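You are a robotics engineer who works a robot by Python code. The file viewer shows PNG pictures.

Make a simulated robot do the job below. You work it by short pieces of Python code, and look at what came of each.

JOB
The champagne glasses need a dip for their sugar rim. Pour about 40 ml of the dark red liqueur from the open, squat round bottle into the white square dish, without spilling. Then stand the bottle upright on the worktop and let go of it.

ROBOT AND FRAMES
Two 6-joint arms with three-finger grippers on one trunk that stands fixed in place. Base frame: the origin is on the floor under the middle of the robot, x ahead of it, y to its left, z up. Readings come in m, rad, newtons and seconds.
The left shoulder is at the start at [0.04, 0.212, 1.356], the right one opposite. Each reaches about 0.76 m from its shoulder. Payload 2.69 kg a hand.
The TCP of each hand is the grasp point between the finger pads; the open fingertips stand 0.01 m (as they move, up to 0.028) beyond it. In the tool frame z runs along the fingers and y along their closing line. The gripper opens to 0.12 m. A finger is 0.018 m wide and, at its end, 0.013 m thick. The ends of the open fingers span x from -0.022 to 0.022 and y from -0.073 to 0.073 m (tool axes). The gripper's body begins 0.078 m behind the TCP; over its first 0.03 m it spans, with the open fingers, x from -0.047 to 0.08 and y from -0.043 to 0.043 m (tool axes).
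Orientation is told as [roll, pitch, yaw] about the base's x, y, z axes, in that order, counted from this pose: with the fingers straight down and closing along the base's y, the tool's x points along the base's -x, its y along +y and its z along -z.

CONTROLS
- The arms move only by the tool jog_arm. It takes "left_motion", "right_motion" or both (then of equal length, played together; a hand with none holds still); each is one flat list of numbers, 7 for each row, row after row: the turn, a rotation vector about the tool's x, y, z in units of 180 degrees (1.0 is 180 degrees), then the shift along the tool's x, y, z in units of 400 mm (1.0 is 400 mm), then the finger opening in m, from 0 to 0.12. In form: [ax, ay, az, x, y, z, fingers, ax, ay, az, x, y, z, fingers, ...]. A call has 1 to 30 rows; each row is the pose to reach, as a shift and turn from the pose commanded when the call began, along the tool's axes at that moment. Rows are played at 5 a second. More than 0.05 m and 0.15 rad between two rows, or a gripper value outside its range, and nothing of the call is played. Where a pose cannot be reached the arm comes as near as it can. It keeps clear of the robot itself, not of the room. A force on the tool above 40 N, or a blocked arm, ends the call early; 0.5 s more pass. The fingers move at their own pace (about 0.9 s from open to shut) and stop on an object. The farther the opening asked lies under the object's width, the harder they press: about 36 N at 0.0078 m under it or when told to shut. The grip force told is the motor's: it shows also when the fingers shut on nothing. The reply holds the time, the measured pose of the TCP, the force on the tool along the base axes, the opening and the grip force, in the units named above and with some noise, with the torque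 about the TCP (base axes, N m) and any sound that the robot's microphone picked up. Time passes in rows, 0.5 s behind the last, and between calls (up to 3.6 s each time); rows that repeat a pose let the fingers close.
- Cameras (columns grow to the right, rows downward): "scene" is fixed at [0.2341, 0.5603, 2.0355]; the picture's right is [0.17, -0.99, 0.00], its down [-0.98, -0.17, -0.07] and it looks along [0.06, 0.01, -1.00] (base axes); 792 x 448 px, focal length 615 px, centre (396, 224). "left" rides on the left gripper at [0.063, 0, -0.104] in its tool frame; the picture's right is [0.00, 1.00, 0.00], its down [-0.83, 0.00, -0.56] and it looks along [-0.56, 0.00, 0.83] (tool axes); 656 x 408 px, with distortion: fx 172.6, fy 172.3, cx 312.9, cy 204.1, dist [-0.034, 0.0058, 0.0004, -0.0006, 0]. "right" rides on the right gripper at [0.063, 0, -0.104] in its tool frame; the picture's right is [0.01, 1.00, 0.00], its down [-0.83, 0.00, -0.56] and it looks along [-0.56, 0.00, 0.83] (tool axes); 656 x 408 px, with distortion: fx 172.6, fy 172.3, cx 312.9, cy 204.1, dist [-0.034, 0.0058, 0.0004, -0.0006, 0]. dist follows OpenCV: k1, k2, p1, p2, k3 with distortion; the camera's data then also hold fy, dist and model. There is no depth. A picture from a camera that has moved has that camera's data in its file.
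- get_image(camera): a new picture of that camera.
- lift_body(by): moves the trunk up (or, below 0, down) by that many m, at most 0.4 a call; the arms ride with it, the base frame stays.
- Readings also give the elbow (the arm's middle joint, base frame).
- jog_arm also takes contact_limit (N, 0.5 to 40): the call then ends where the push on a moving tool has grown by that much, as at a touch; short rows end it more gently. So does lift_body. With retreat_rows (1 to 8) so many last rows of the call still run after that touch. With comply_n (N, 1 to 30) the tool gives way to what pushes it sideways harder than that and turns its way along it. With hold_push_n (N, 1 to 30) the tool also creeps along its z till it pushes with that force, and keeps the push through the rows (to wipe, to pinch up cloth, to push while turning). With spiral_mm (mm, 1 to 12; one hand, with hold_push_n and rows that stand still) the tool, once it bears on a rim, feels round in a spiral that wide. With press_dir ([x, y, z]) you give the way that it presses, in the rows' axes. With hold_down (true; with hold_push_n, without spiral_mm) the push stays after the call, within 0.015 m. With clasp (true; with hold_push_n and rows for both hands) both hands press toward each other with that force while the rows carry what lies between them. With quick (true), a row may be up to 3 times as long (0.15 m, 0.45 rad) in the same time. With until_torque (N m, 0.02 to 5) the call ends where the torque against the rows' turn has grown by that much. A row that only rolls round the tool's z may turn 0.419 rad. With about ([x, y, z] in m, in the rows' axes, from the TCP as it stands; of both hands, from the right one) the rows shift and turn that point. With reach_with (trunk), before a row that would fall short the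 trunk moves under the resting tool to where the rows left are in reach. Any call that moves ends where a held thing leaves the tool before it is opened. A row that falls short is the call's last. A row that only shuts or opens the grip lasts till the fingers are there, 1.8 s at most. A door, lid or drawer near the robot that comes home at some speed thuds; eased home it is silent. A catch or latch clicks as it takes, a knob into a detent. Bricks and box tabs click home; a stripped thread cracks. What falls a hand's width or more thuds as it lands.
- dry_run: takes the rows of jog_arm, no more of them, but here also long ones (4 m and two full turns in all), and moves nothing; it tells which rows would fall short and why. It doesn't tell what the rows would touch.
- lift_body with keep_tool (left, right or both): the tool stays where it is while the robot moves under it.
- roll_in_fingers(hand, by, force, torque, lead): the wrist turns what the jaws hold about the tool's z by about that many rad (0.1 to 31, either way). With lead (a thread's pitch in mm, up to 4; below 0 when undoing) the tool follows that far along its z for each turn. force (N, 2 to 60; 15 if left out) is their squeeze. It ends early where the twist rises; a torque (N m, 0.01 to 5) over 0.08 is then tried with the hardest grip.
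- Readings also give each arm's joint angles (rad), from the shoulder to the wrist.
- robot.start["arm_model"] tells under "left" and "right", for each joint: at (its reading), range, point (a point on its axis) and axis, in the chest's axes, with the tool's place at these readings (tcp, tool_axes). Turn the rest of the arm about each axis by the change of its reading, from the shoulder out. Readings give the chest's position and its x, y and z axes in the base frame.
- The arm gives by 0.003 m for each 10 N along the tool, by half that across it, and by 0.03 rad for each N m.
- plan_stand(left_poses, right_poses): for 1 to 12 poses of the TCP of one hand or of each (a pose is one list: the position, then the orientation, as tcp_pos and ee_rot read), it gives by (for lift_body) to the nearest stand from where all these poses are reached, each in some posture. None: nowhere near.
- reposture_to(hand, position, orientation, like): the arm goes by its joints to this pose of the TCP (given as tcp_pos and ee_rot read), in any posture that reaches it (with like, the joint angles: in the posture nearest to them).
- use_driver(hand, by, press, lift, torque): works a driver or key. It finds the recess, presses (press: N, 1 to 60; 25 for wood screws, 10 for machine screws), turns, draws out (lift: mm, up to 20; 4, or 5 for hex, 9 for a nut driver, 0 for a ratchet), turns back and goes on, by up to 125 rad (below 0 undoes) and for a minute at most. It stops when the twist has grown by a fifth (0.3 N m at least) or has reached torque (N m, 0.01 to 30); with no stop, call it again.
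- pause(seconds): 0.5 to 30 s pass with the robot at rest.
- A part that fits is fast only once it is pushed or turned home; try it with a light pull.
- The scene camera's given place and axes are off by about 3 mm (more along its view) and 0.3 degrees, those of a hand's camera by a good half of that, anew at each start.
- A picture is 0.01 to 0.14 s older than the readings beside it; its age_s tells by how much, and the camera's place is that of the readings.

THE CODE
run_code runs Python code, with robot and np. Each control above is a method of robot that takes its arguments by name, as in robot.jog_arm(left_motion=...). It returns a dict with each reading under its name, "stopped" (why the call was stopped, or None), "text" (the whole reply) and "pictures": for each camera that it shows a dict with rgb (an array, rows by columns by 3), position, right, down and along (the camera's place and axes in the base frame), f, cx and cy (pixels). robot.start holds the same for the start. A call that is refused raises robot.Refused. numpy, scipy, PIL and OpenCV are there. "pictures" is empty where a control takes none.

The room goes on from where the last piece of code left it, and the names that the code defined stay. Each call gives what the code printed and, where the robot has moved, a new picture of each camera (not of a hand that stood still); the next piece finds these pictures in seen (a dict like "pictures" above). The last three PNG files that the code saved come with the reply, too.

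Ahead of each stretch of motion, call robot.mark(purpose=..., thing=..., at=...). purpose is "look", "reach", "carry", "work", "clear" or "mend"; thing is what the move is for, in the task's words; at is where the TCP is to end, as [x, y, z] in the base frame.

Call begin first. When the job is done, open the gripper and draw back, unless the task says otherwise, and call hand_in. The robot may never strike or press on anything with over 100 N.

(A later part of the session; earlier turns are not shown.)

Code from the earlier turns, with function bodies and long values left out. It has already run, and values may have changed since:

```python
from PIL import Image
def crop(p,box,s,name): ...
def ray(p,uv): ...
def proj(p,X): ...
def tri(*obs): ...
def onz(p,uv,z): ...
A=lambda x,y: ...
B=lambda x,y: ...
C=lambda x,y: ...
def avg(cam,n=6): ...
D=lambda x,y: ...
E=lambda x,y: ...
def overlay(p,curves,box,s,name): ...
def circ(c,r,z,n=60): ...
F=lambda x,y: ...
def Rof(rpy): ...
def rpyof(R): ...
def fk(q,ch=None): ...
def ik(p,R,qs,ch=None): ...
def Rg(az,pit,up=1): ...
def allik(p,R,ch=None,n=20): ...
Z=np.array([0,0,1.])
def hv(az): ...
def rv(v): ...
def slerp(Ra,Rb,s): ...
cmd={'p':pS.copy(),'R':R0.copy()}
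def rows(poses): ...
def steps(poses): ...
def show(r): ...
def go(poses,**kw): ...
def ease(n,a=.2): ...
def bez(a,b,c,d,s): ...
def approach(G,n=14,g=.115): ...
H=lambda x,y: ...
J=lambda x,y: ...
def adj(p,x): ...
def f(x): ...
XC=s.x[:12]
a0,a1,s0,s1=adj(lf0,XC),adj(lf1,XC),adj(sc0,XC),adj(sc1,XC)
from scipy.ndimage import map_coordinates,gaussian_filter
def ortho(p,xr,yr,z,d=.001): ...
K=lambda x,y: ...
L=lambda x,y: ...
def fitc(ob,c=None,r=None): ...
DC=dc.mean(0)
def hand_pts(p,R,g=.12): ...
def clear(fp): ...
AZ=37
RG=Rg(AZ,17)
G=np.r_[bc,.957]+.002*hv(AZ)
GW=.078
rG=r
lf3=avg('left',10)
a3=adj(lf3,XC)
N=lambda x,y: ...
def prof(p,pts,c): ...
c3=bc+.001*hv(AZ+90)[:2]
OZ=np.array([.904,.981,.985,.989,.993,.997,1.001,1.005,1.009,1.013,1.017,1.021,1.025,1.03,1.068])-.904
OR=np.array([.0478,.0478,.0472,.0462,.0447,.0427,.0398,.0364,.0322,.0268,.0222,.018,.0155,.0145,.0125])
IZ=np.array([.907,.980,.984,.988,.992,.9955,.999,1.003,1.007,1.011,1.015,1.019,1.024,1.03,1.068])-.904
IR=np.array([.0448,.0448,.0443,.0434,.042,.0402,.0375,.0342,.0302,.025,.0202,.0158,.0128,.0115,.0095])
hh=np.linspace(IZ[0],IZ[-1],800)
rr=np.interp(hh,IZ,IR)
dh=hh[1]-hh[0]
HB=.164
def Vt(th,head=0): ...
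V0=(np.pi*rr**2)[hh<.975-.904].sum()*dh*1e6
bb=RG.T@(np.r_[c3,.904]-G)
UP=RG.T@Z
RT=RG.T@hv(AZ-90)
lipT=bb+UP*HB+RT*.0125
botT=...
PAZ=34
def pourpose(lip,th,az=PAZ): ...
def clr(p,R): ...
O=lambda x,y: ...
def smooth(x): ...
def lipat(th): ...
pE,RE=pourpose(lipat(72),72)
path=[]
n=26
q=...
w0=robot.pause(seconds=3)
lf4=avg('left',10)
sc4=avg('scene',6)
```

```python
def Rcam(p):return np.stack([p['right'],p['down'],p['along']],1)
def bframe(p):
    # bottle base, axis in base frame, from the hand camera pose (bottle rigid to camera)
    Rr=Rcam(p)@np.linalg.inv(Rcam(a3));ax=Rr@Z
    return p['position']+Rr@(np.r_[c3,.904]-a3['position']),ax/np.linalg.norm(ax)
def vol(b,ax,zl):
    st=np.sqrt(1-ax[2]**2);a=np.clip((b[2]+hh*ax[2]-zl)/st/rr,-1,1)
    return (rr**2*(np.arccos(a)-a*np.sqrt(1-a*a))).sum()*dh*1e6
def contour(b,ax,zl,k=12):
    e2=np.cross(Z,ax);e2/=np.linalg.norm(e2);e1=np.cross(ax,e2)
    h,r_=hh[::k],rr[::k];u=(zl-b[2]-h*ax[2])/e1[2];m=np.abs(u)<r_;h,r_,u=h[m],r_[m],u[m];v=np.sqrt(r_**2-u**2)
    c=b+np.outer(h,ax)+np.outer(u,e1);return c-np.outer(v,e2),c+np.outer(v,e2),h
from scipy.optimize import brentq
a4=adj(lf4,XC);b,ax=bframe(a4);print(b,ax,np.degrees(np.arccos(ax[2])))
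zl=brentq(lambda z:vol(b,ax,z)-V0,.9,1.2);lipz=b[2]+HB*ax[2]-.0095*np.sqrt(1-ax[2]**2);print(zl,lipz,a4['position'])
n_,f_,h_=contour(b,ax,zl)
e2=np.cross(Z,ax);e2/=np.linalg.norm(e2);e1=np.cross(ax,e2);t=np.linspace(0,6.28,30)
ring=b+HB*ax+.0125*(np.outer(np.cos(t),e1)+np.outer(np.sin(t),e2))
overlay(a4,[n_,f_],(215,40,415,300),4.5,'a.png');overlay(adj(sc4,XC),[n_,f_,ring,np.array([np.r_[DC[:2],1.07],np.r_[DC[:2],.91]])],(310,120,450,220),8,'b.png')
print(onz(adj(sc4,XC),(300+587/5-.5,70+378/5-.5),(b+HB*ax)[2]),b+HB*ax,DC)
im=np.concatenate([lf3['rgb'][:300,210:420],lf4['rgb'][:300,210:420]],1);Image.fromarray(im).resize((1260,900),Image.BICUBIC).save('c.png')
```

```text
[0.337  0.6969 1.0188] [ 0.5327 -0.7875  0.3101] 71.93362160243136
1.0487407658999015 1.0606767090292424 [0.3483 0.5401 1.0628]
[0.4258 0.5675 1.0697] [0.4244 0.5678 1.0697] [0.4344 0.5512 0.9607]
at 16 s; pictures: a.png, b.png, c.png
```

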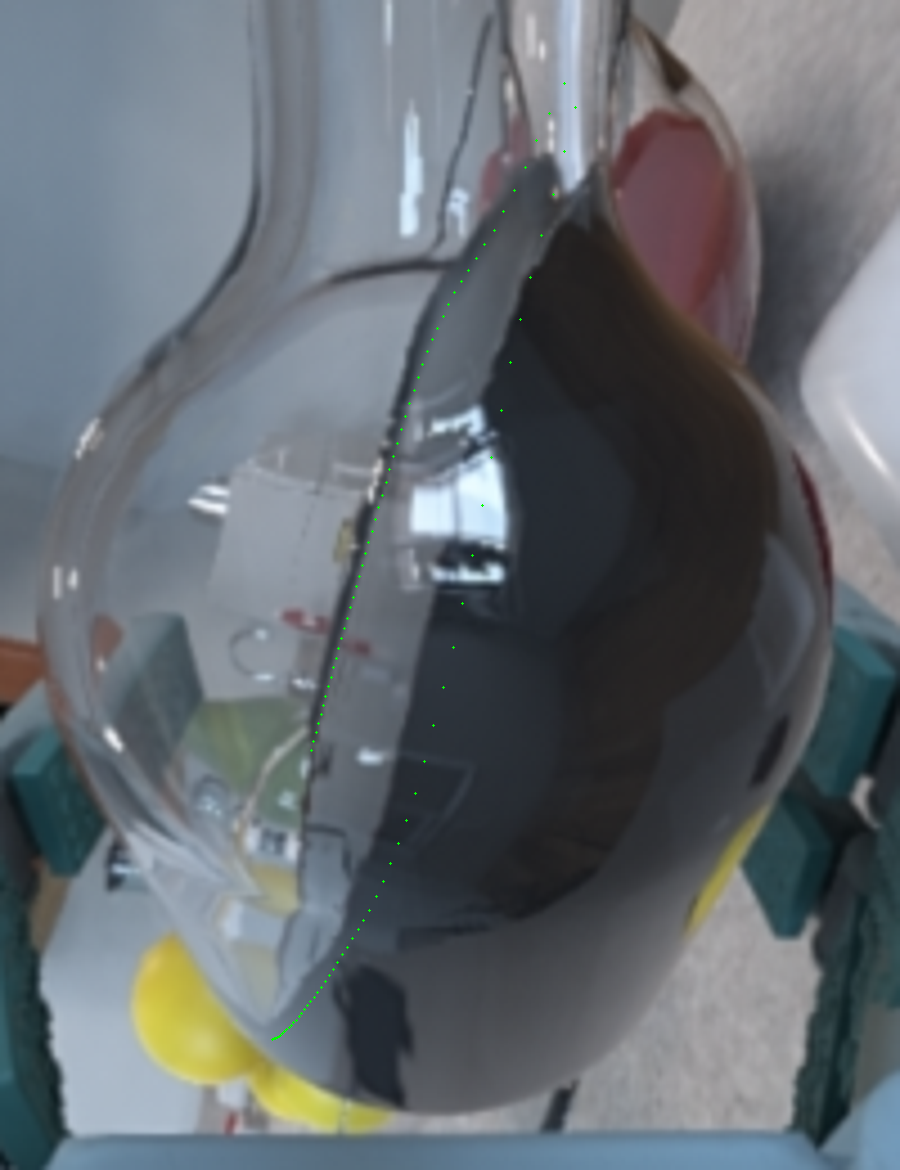

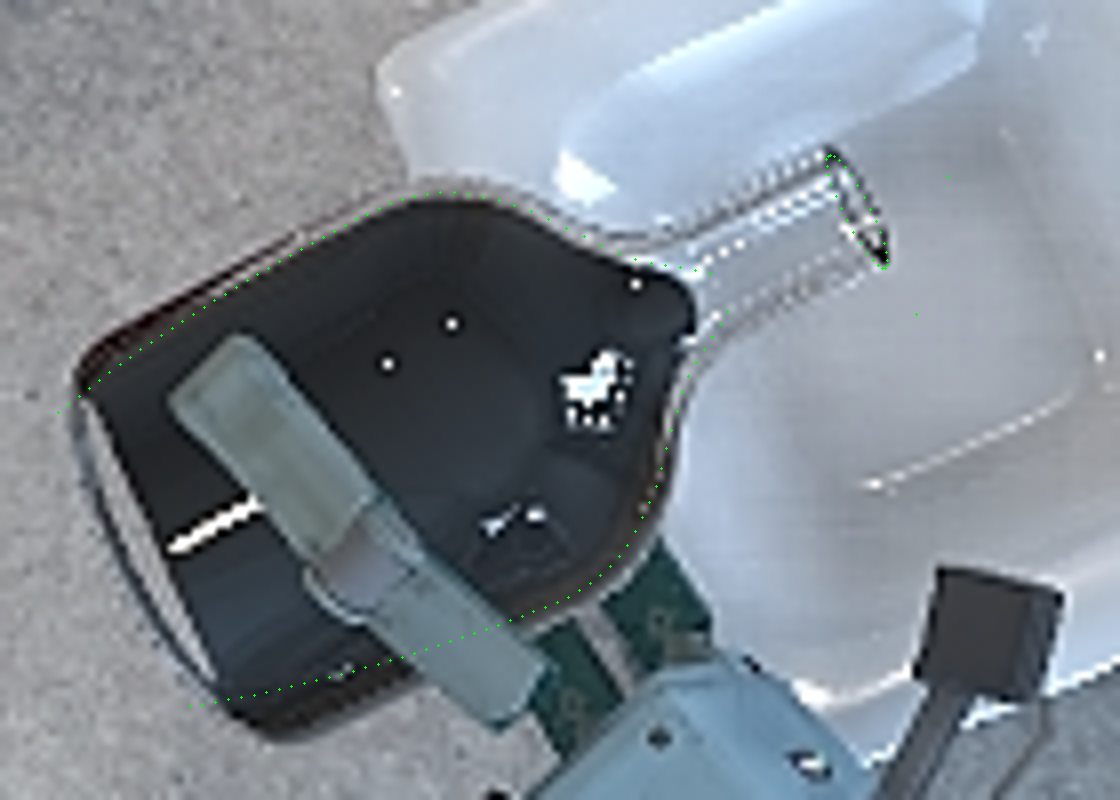

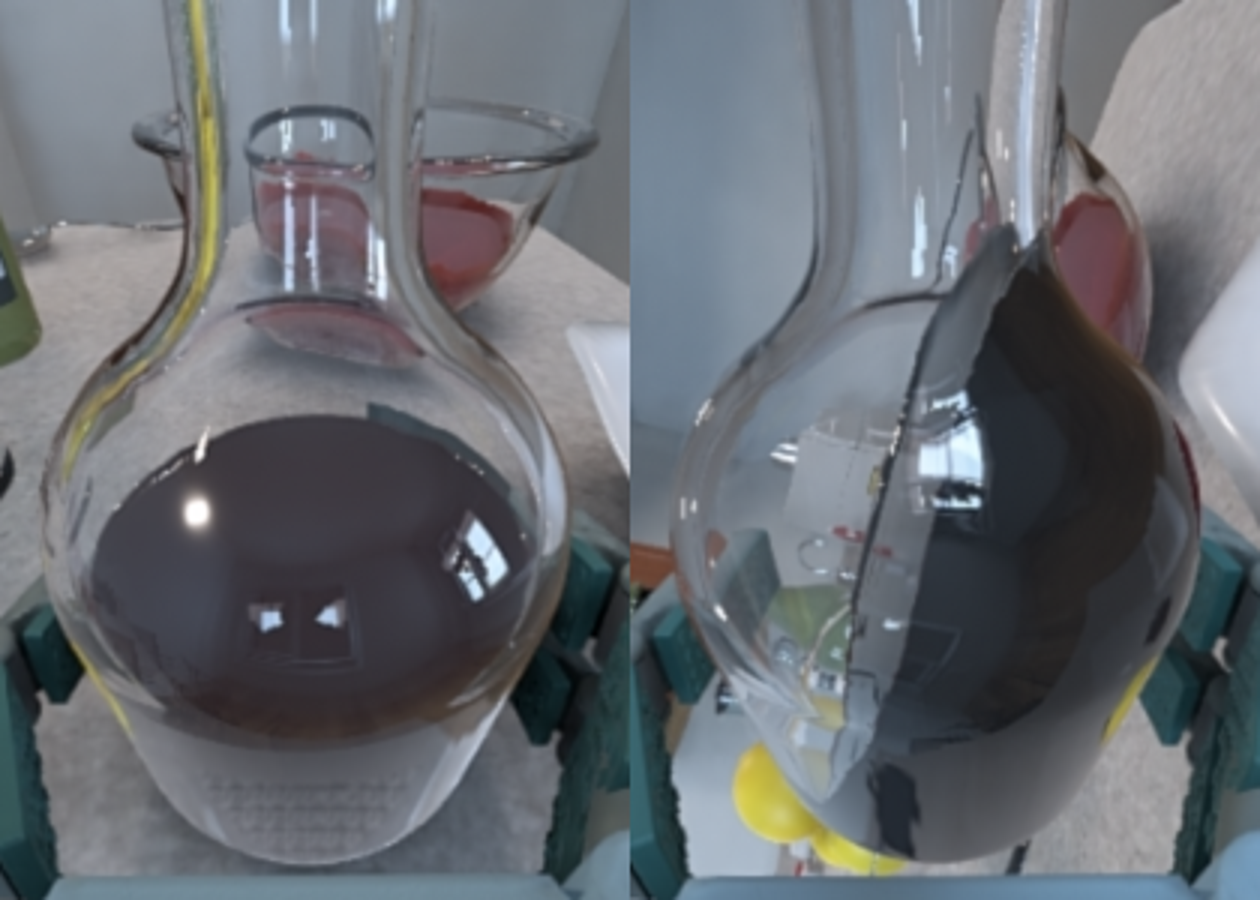

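```python
def level(p,dbg=False):
    a=adj(p,XC);b,ax=bframe(a);g=gaussian_filter(np.log(p['rgb'].astype(float).mean(2)+5),.6)
    z0=brentq(lambda z:vol(b,ax,z)-425,.9,1.2);zz=z0+np.arange(-.006,.0045,.0001);sc_=[]
    for z in zz:
        n_,f_,h=contour(b,ax,z,4);m=((h>.035)&(h<.08))|((h>.097)&(h<.108));uv=proj(a,n_[m])
        d=map_coordinates(g,[uv[:,1],uv[:,0]-1],order=1)-map_coordinates(g,[uv[:,1],uv[:,0]+1],order=1)
        sc_.append(np.clip(d,-.35,.35).mean())
    sc_=gaussian_filter(np.array(sc_),1.5);z=zz[np.argmax(sc_)]
    lipz=b[2]+HB*ax[2]-.0095*np.sqrt(1-ax[2]**2)
    if dbg:overlay(a,contour(b,ax,z)[:2],(215,0,415,300),4,dbg)
    return dict(V=round(vol(b,ax,z),1),head=round((z-lipz)*1e3,2),tilt=round(np.degrees(np.arccos(ax[2])),2),score=round(sc_.max(),3))
def pool(p):
    im=p['rgb'][120:195,395:465].astype(float);return int(((im[...,0]-im[...,1])>18).sum())
L0=level(lf4,'a.png');print(L0,pool(sc4))
for i in range(5):print(level(robot.get_image(camera='left')['pictures']['left']))
for th in(76,78,80,82,84):
    p,R=pourpose(lipat(th),th);print(th,clr(p,R),ik(p,R,[-.3,.8,0,1.4,-.9,-.9,-2.5])[0].round(2))
```

```text
{'V': np.float64(448.1), 'head': np.float64(-9.92), 'tilt': np.float64(71.93), 'score': np.float64(0.218)} 0
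{'V': np.float64(448.1), 'head': np.float64(-9.92), 'tilt': np.float64(71.93), 'score': np.float64(0.217)}
{'V': np.float64(448.1), 'head': np.float64(-9.92), 'tilt': np.float64(71.93), 'score': np.float64(0.219)}
{'V': np.float64(448.1), 'head': np.float64(-9.92), 'tilt': np.float64(71.93), 'score': np.float64(0.219)}
{'V': np.float64(448.1), 'head': np.float64(-9.92), 'tilt': np.float64(71.93), 'score': np.float64(0.217)}
{'V': np.float64(448.1), 'head': np.float64(-9.92), 'tilt': np.float64(71.93), 'score': np.float64(0.217)}
76 (array([0.0314, 0.0737]), array([0.009 , 0.0627])) [-0.25  0.84  0.    1.35 -1.02 -0.76 -2.4 ]
78 (array([0.0314, 0.0754]), array([0.0101, 0.0627])) [-0.25  0.83  0.    1.34 -1.04 -0.76 -2.42]
80 (array([0.0342, 0.0808]), array([0.0138, 0.0665])) [-0.25  0.83  0.    1.35 -1.04 -0.77 -2.45]
82 (array([0.0371, 0.0862]), array([0.0162, 0.0703])) [-0.26  0.84  0.    1.36 -1.04 -0.78 -2.48]
84 (array([0.0401, 0.0918]), array([0.0186, 0.0742])) [-0.26  0.84  0.    1.37 -1.04 -0.79 -2.51]
at 16 s; pictures: a.png
```

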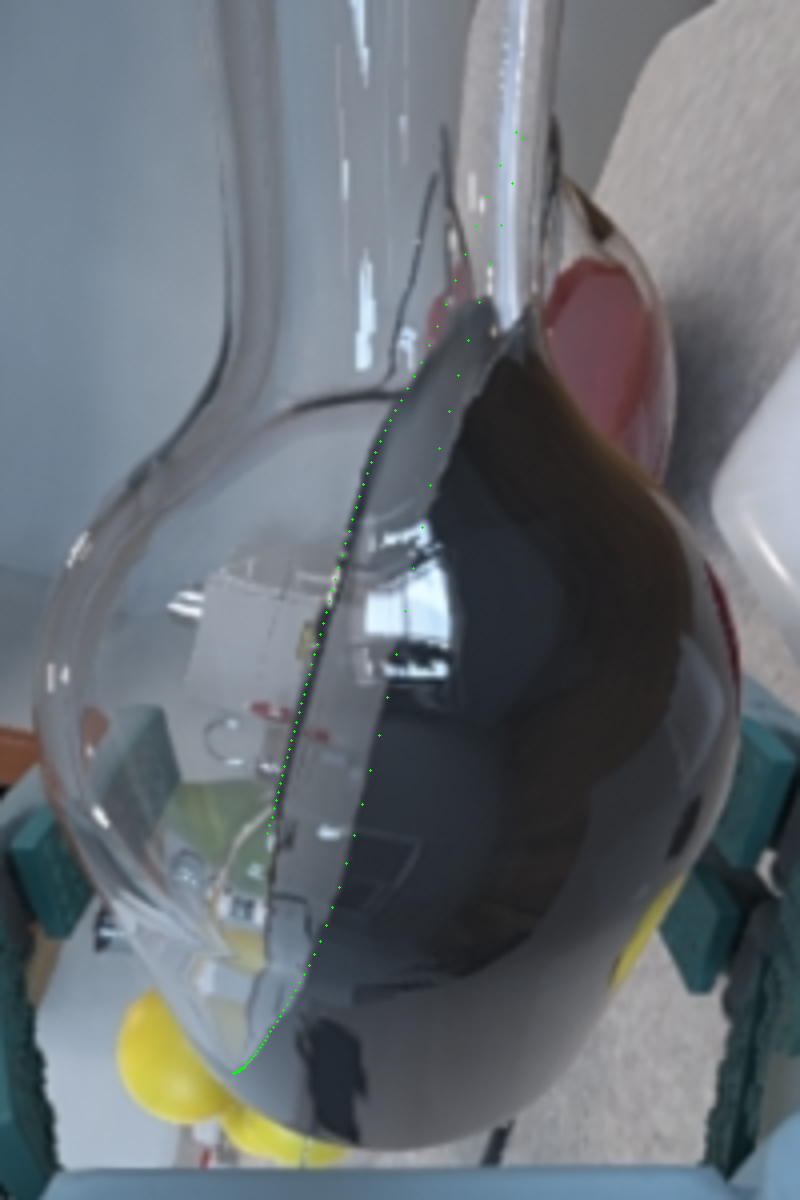

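```python
TH=72.;log=[]
def tilt(to,n):
    global TH
    ps=[pourpose(lipat(t),t)+(GW,) for t in TH+(to-TH)*ease(n,.35)]
    r=robot.jog_arm(left_motion=rows(ps));assert r['stopped'] is None,r['text']
    cmd['p'],cmd['R']=ps[-1][:2];TH=to;return r
def meas(r):
    global lfn,scn
    lfn=robot.get_image(camera='left')['pictures']['left'];scn=robot.get_image(camera='scene')['pictures']['scene']
    m=level(lfn);m['out']=round(L0['V']-m['V'],1);m['pool']=pool(scn);m['t']=r['clock'];log.append((m,lfn,scn))
    print({k:float(v) for k,v in m.items()},r.get('left_mean force'),[l for l in r['text'].split('\n') if 'sound' in l or 'heard' in l]);return m
robot.mark(purpose='work',thing='pour the liqueur into the white square dish',at=pourpose(lipat(79.3),79.3)[0].tolist())
m=meas(tilt(79.3,10))
for i in range(2):
    if m['out']>34: break
    m=meas(robot.pause(seconds=.6))
if m['out']>34: m=meas(tilt(72,4))
level(lfn,'a.png');crop(scn,(300,70,510,270),5,'b.png')
```

```text
{'V': 454.7, 'head': 4.02, 'tilt': 79.28, 'score': 0.241, 'out': -6.6, 'pool': 0.0, 't': 18.3} None []
{'V': 457.6, 'head': 4.22, 'tilt': 79.22, 'score': 0.279, 'out': -9.5, 'pool': 0.0, 't': 19.0} [0.02, -0.01, -6.8] []
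{'V': 456.6, 'head': 4.14, 'tilt': 79.23, 'score': 0.284, 'out': -8.5, 'pool': 0.0, 't': 19.6} [0.02, -0.21, -7.28] []
at 20 s; pictures: scene, left, a.png, b.png
```

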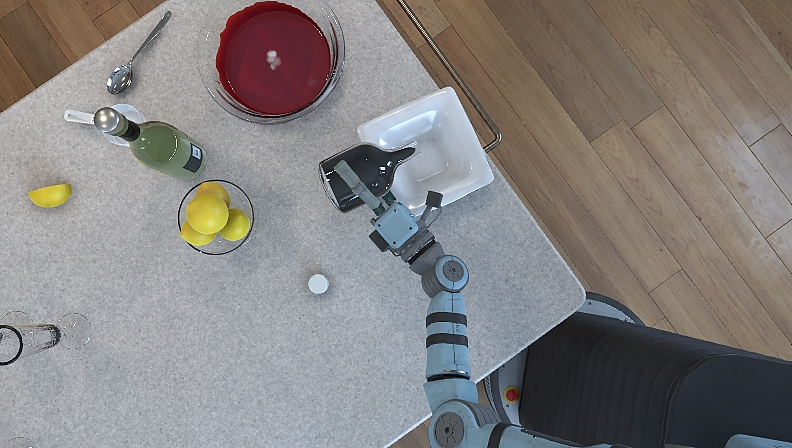

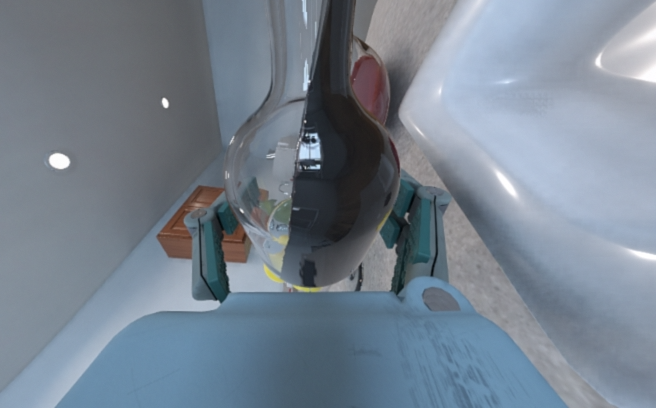

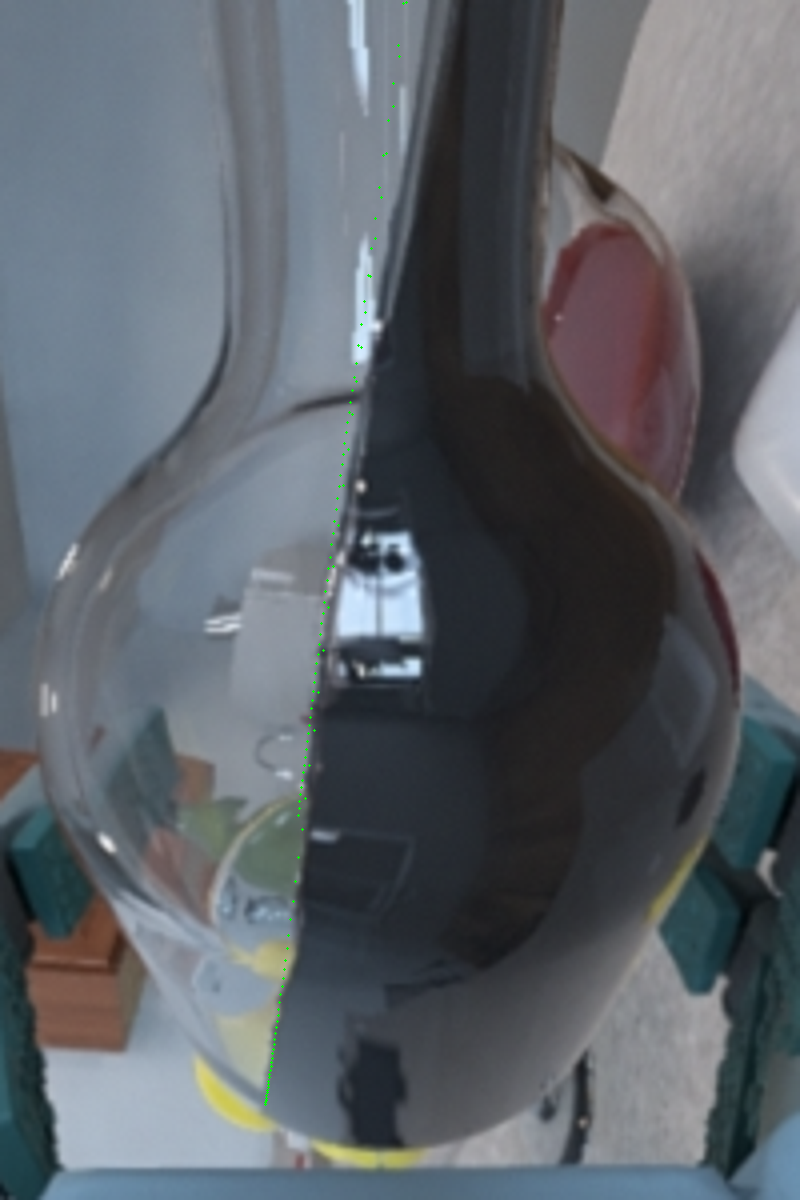

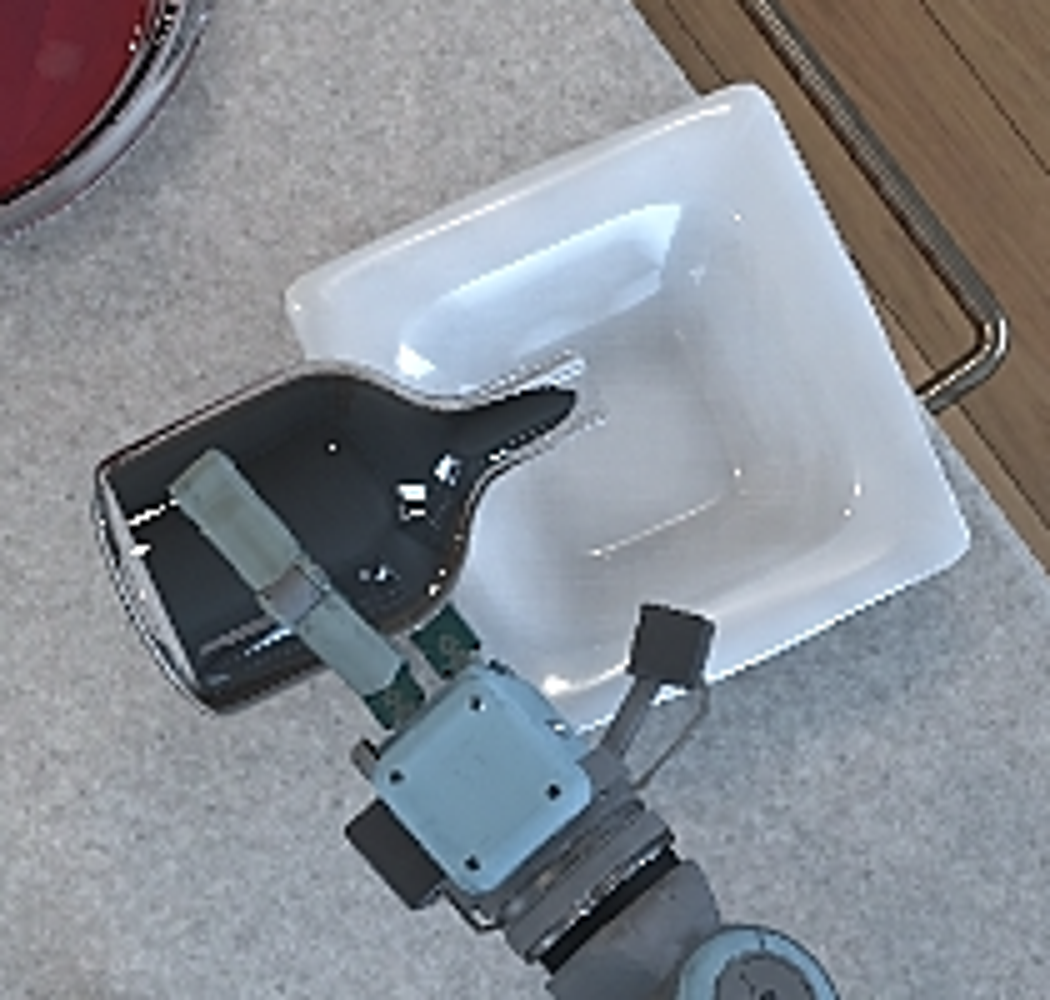

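```python
lf5=avg('left',6);sc5=avg('scene',6);L1=level(lf5);print(L1)
L00=L0;L0=dict(L1)
def pool(p):
    a=p['rgb'][120:195,395:465,1].astype(float);b=sc5['rgb'][120:195,395:465,1].astype(float);return int(((a<.7*b)&(b>120)).sum())
robot.mark(purpose='work',thing='pour the liqueur into the white square dish',at=pourpose(lipat(81.7),81.7)[0].tolist())
m=meas(tilt(81.7,5))
for i in range(4):
    if m['out']>36: break
    m=meas(robot.pause(seconds=.6))
if m['out']>36: m=meas(tilt(72,4))
level(lfn,'a.png');crop(scn,(300,70,510,270),5,'b.png')
```

```text
{'V': np.float64(456.6), 'head': np.float64(4.14), 'tilt': np.float64(79.23), 'score': np.float64(0.283)}
{'V': 444.9, 'head': 7.7, 'tilt': 81.92, 'score': 0.292, 'out': 11.7, 'pool': 146.0, 't': 20.9} None []
{'V': 439.0, 'head': 6.99, 'tilt': 81.86, 'score': 0.259, 'out': 17.6, 'pool': 565.0, 't': 21.6} [0.03, 0.04, -6.97] []
{'V': 434.0, 'head': 6.5, 'tilt': 81.86, 'score': 0.275, 'out': 22.6, 'pool': 911.0, 't': 22.3} [-0.24, 0.05, -6.87] []
{'V': 431.0, 'head': 6.19, 'tilt': 81.86, 'score': 0.296, 'out': 25.6, 'pool': 1074.0, 't': 23.0} [-0.24, -0.06, -7.44] []
{'V': 429.0, 'head': 6.0, 'tilt': 81.86, 'score': 0.312, 'out': 27.6, 'pool': 1311.0, 't': 23.7} [0.24, 0.17, -7.03] []
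at 24 s; pictures: scene, left, a.png, b.png
```

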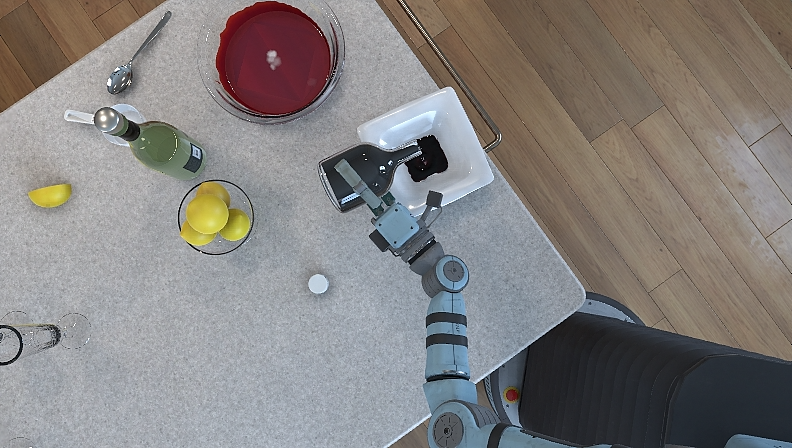

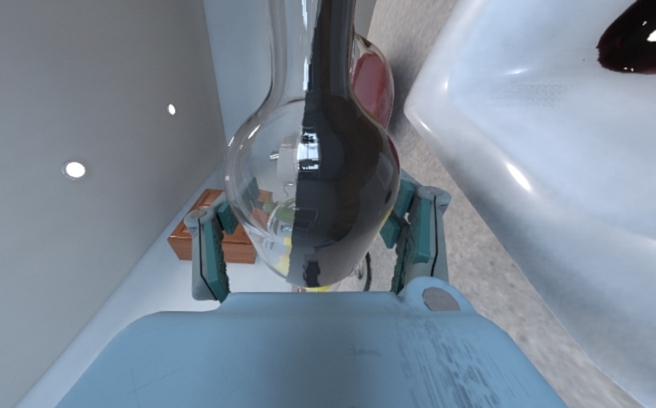

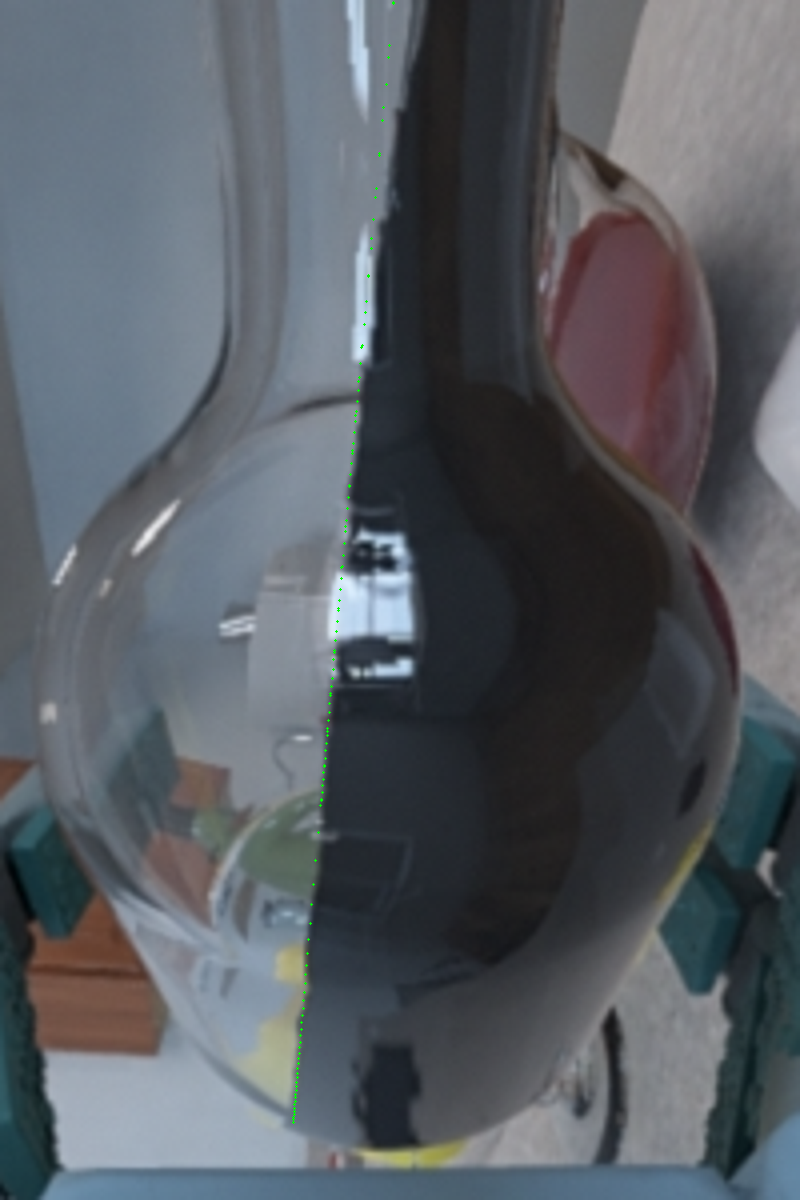

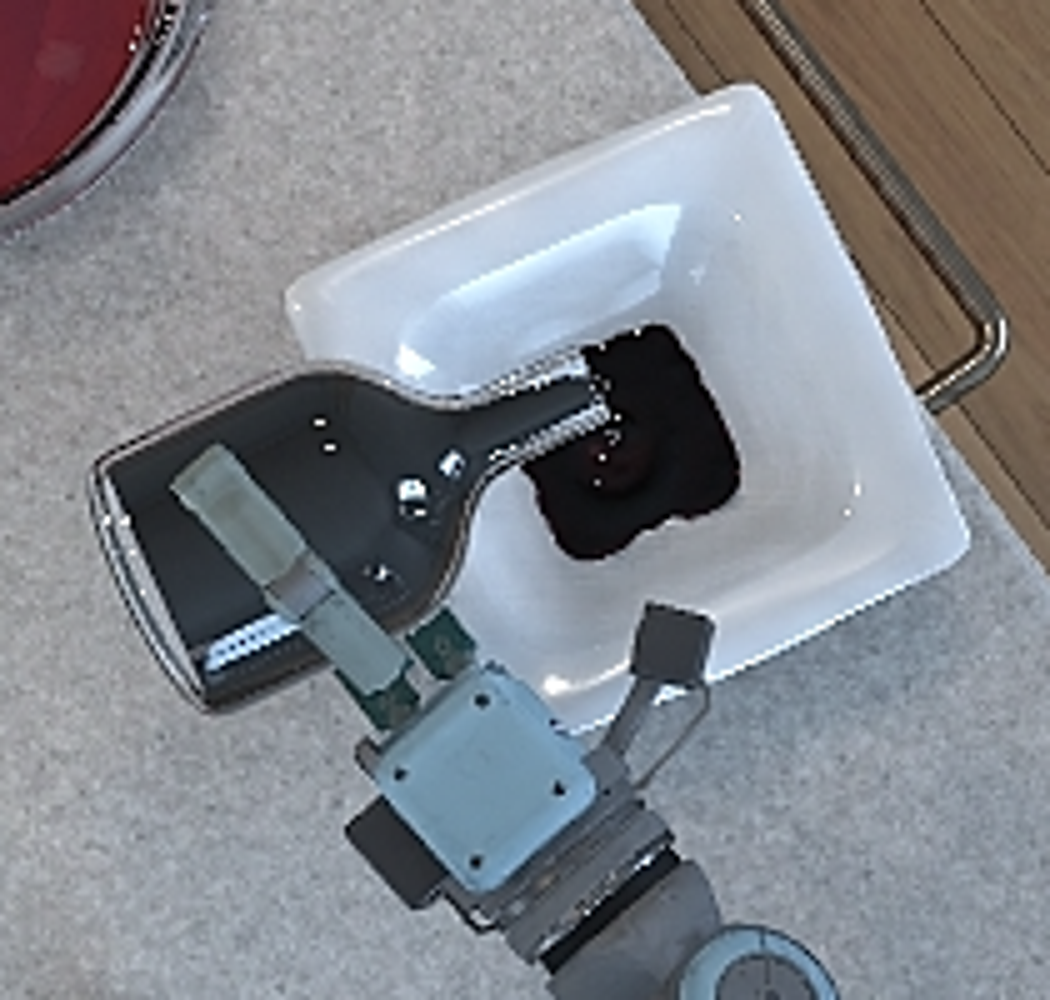

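```python
L0=dict(L00);L0['V']=447.8
print(level(robot.get_image(camera='left')['pictures']['left']))
robot.mark(purpose='work',thing='pour the liqueur into the white square dish',at=pourpose(lipat(82.9),82.9)[0].tolist())
m=meas(tilt(82.9,3))
for i in range(16):
    if m['out']>=39: break
    m=meas(robot.pause(seconds=.5))
robot.mark(purpose='work',thing='tip the bottle back to end the pour',at=pE.tolist())
m=meas(tilt(72,6))
level(lfn,'a.png');crop(scn,(300,70,510,270),5,'b.png')
```

```text
{'V': np.float64(423.0), 'head': np.float64(5.4), 'tilt': np.float64(81.86), 'score': np.float64(0.316)}
{'V': 415.9, 'head': 6.52, 'tilt': 82.9, 'score': 0.303, 'out': 31.9, 'pool': 1485.0, 't': 28.3} None []
{'V': 413.9, 'head': 6.34, 'tilt': 82.91, 'score': 0.322, 'out': 33.9, 'pool': 1544.0, 't': 28.9} [-0.01, 0.38, -6.56] []
{'V': 412.9, 'head': 6.24, 'tilt': 82.9, 'score': 0.323, 'out': 34.9, 'pool': 1591.0, 't': 29.5} [0.14, 0.15, -6.45] []
{'V': 405.8, 'head': 5.54, 'tilt': 82.91, 'score': 0.323, 'out': 42.0, 'pool': 1559.0, 't': 30.1} [0.34, -0.07, -6.39] []
{'V': 393.4, 'head': -15.34, 'tilt': 72.19, 'score': 0.265, 'out': 54.4, 'pool': 1771.0, 't': 31.6} None []
at 32 s; pictures: scene, left, a.png, b.png
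```

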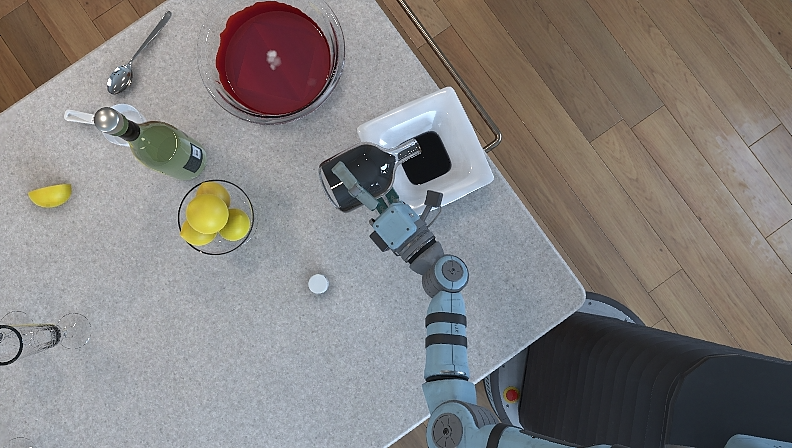

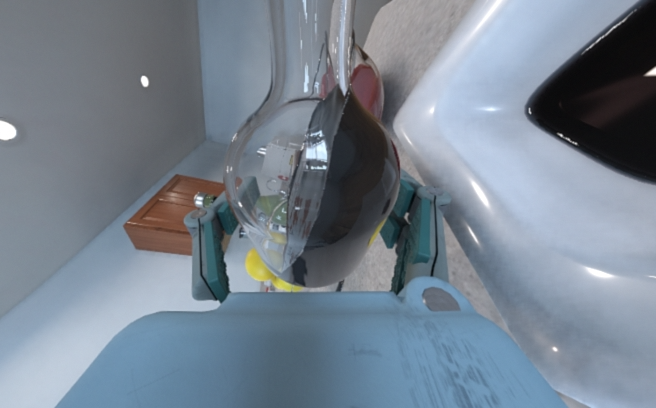

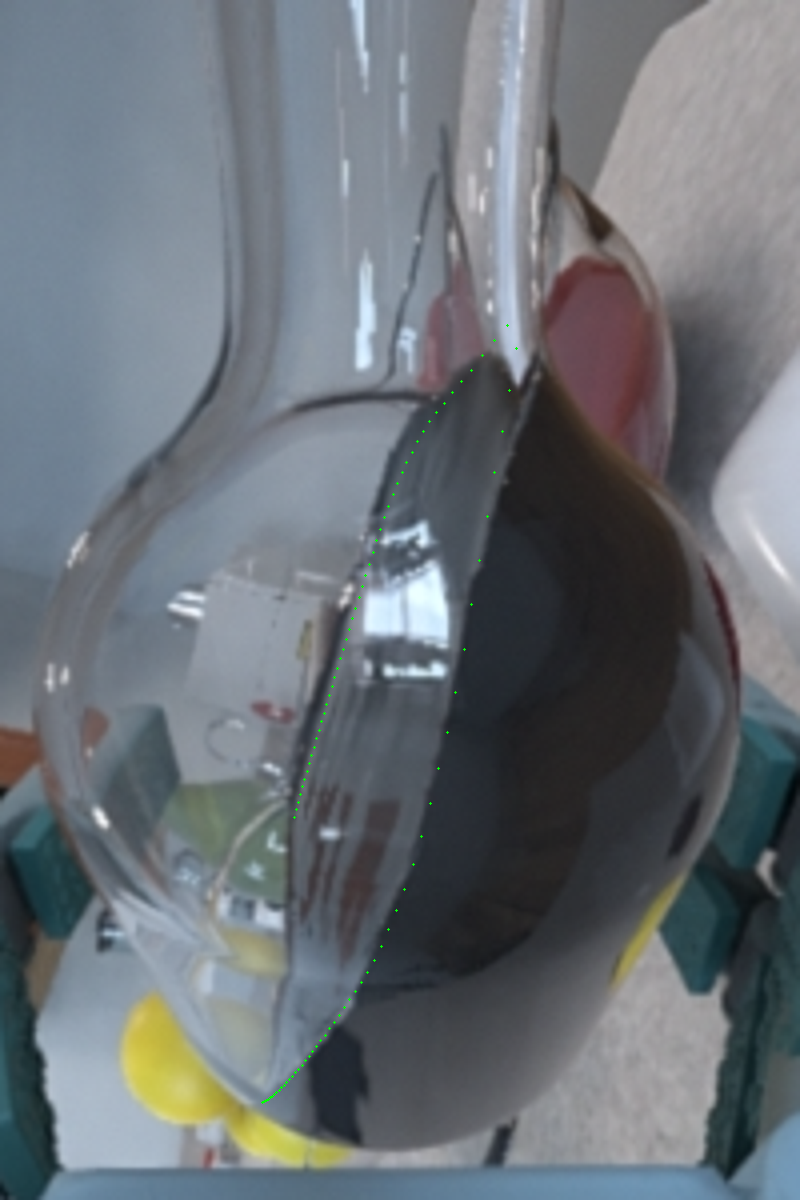

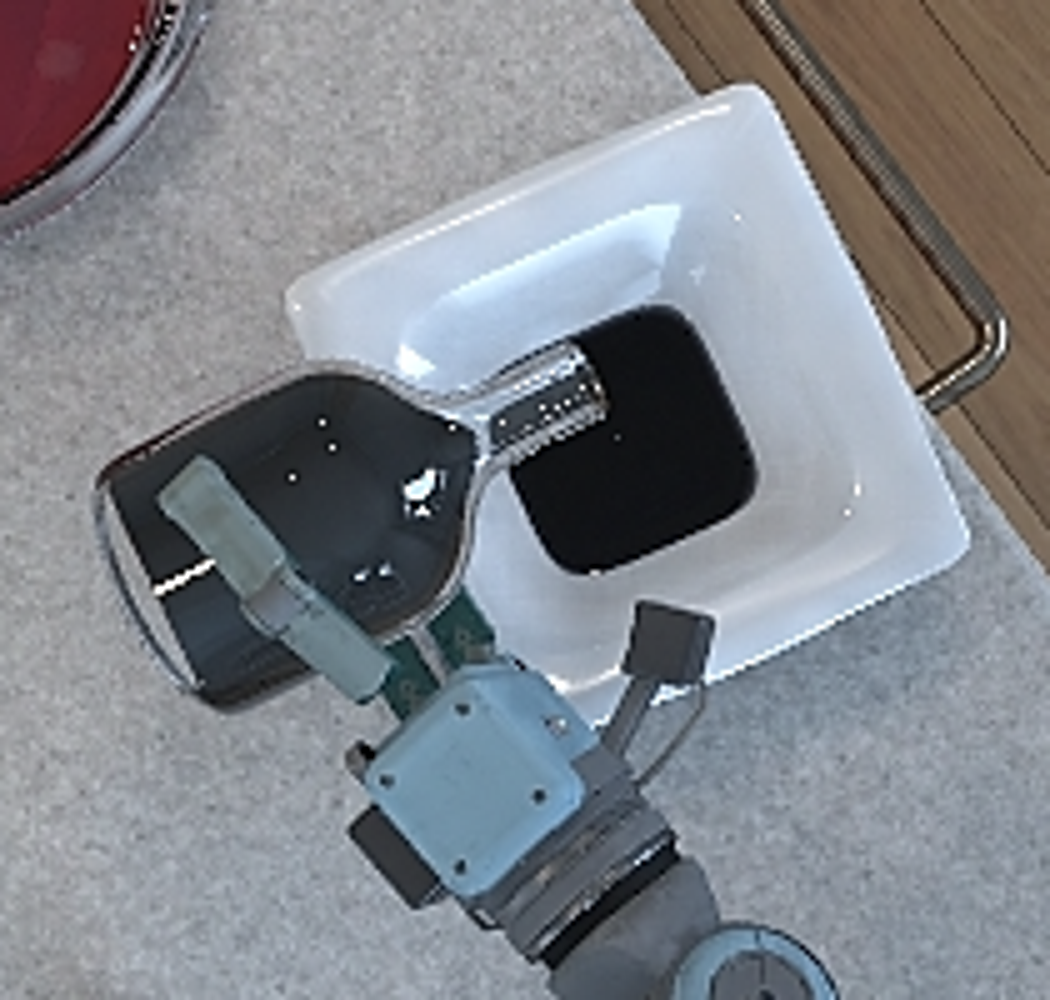

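```python
w1=robot.pause(seconds=4);m=meas(w1);print(w1['left_ee_rot'],w0['left_ee_rot'],w1['right_mean force'])
lf6=avg('left',8);sc6=avg('scene',6);print(level(lf6,'a.png'))
im=np.concatenate([lf4['rgb'][:300,210:420],lf6['rgb'][:300,210:420]],1);Image.fromarray(im).resize((1260,900),Image.BICUBIC).save('b.png')
im=np.concatenate([np.concatenate([l[2]['rgb'][120:195,390:465] for l in log[k:k+5]],1) for k in(3,9)],0);Image.fromarray(im).resize((1500,600),Image.BICUBIC).save('c.png')
```

```text
{'V': 399.9, 'head': -14.49, 'tilt': 72.27, 'score': 0.308, 'out': 47.9, 'pool': 1774.0, 't': 36.6} [-0.05, -0.05, -6.65] []
[-1.472, 0.296, 2.476] [-1.476, 0.304, 2.478] [-0.15, 0.01, -0.04]
{'V': np.float64(399.9), 'head': np.float64(-14.49), 'tilt': np.float64(72.27), 'score': np.float64(0.308)}
at 37 s; pictures: scene, a.png, b.png, c.png
```

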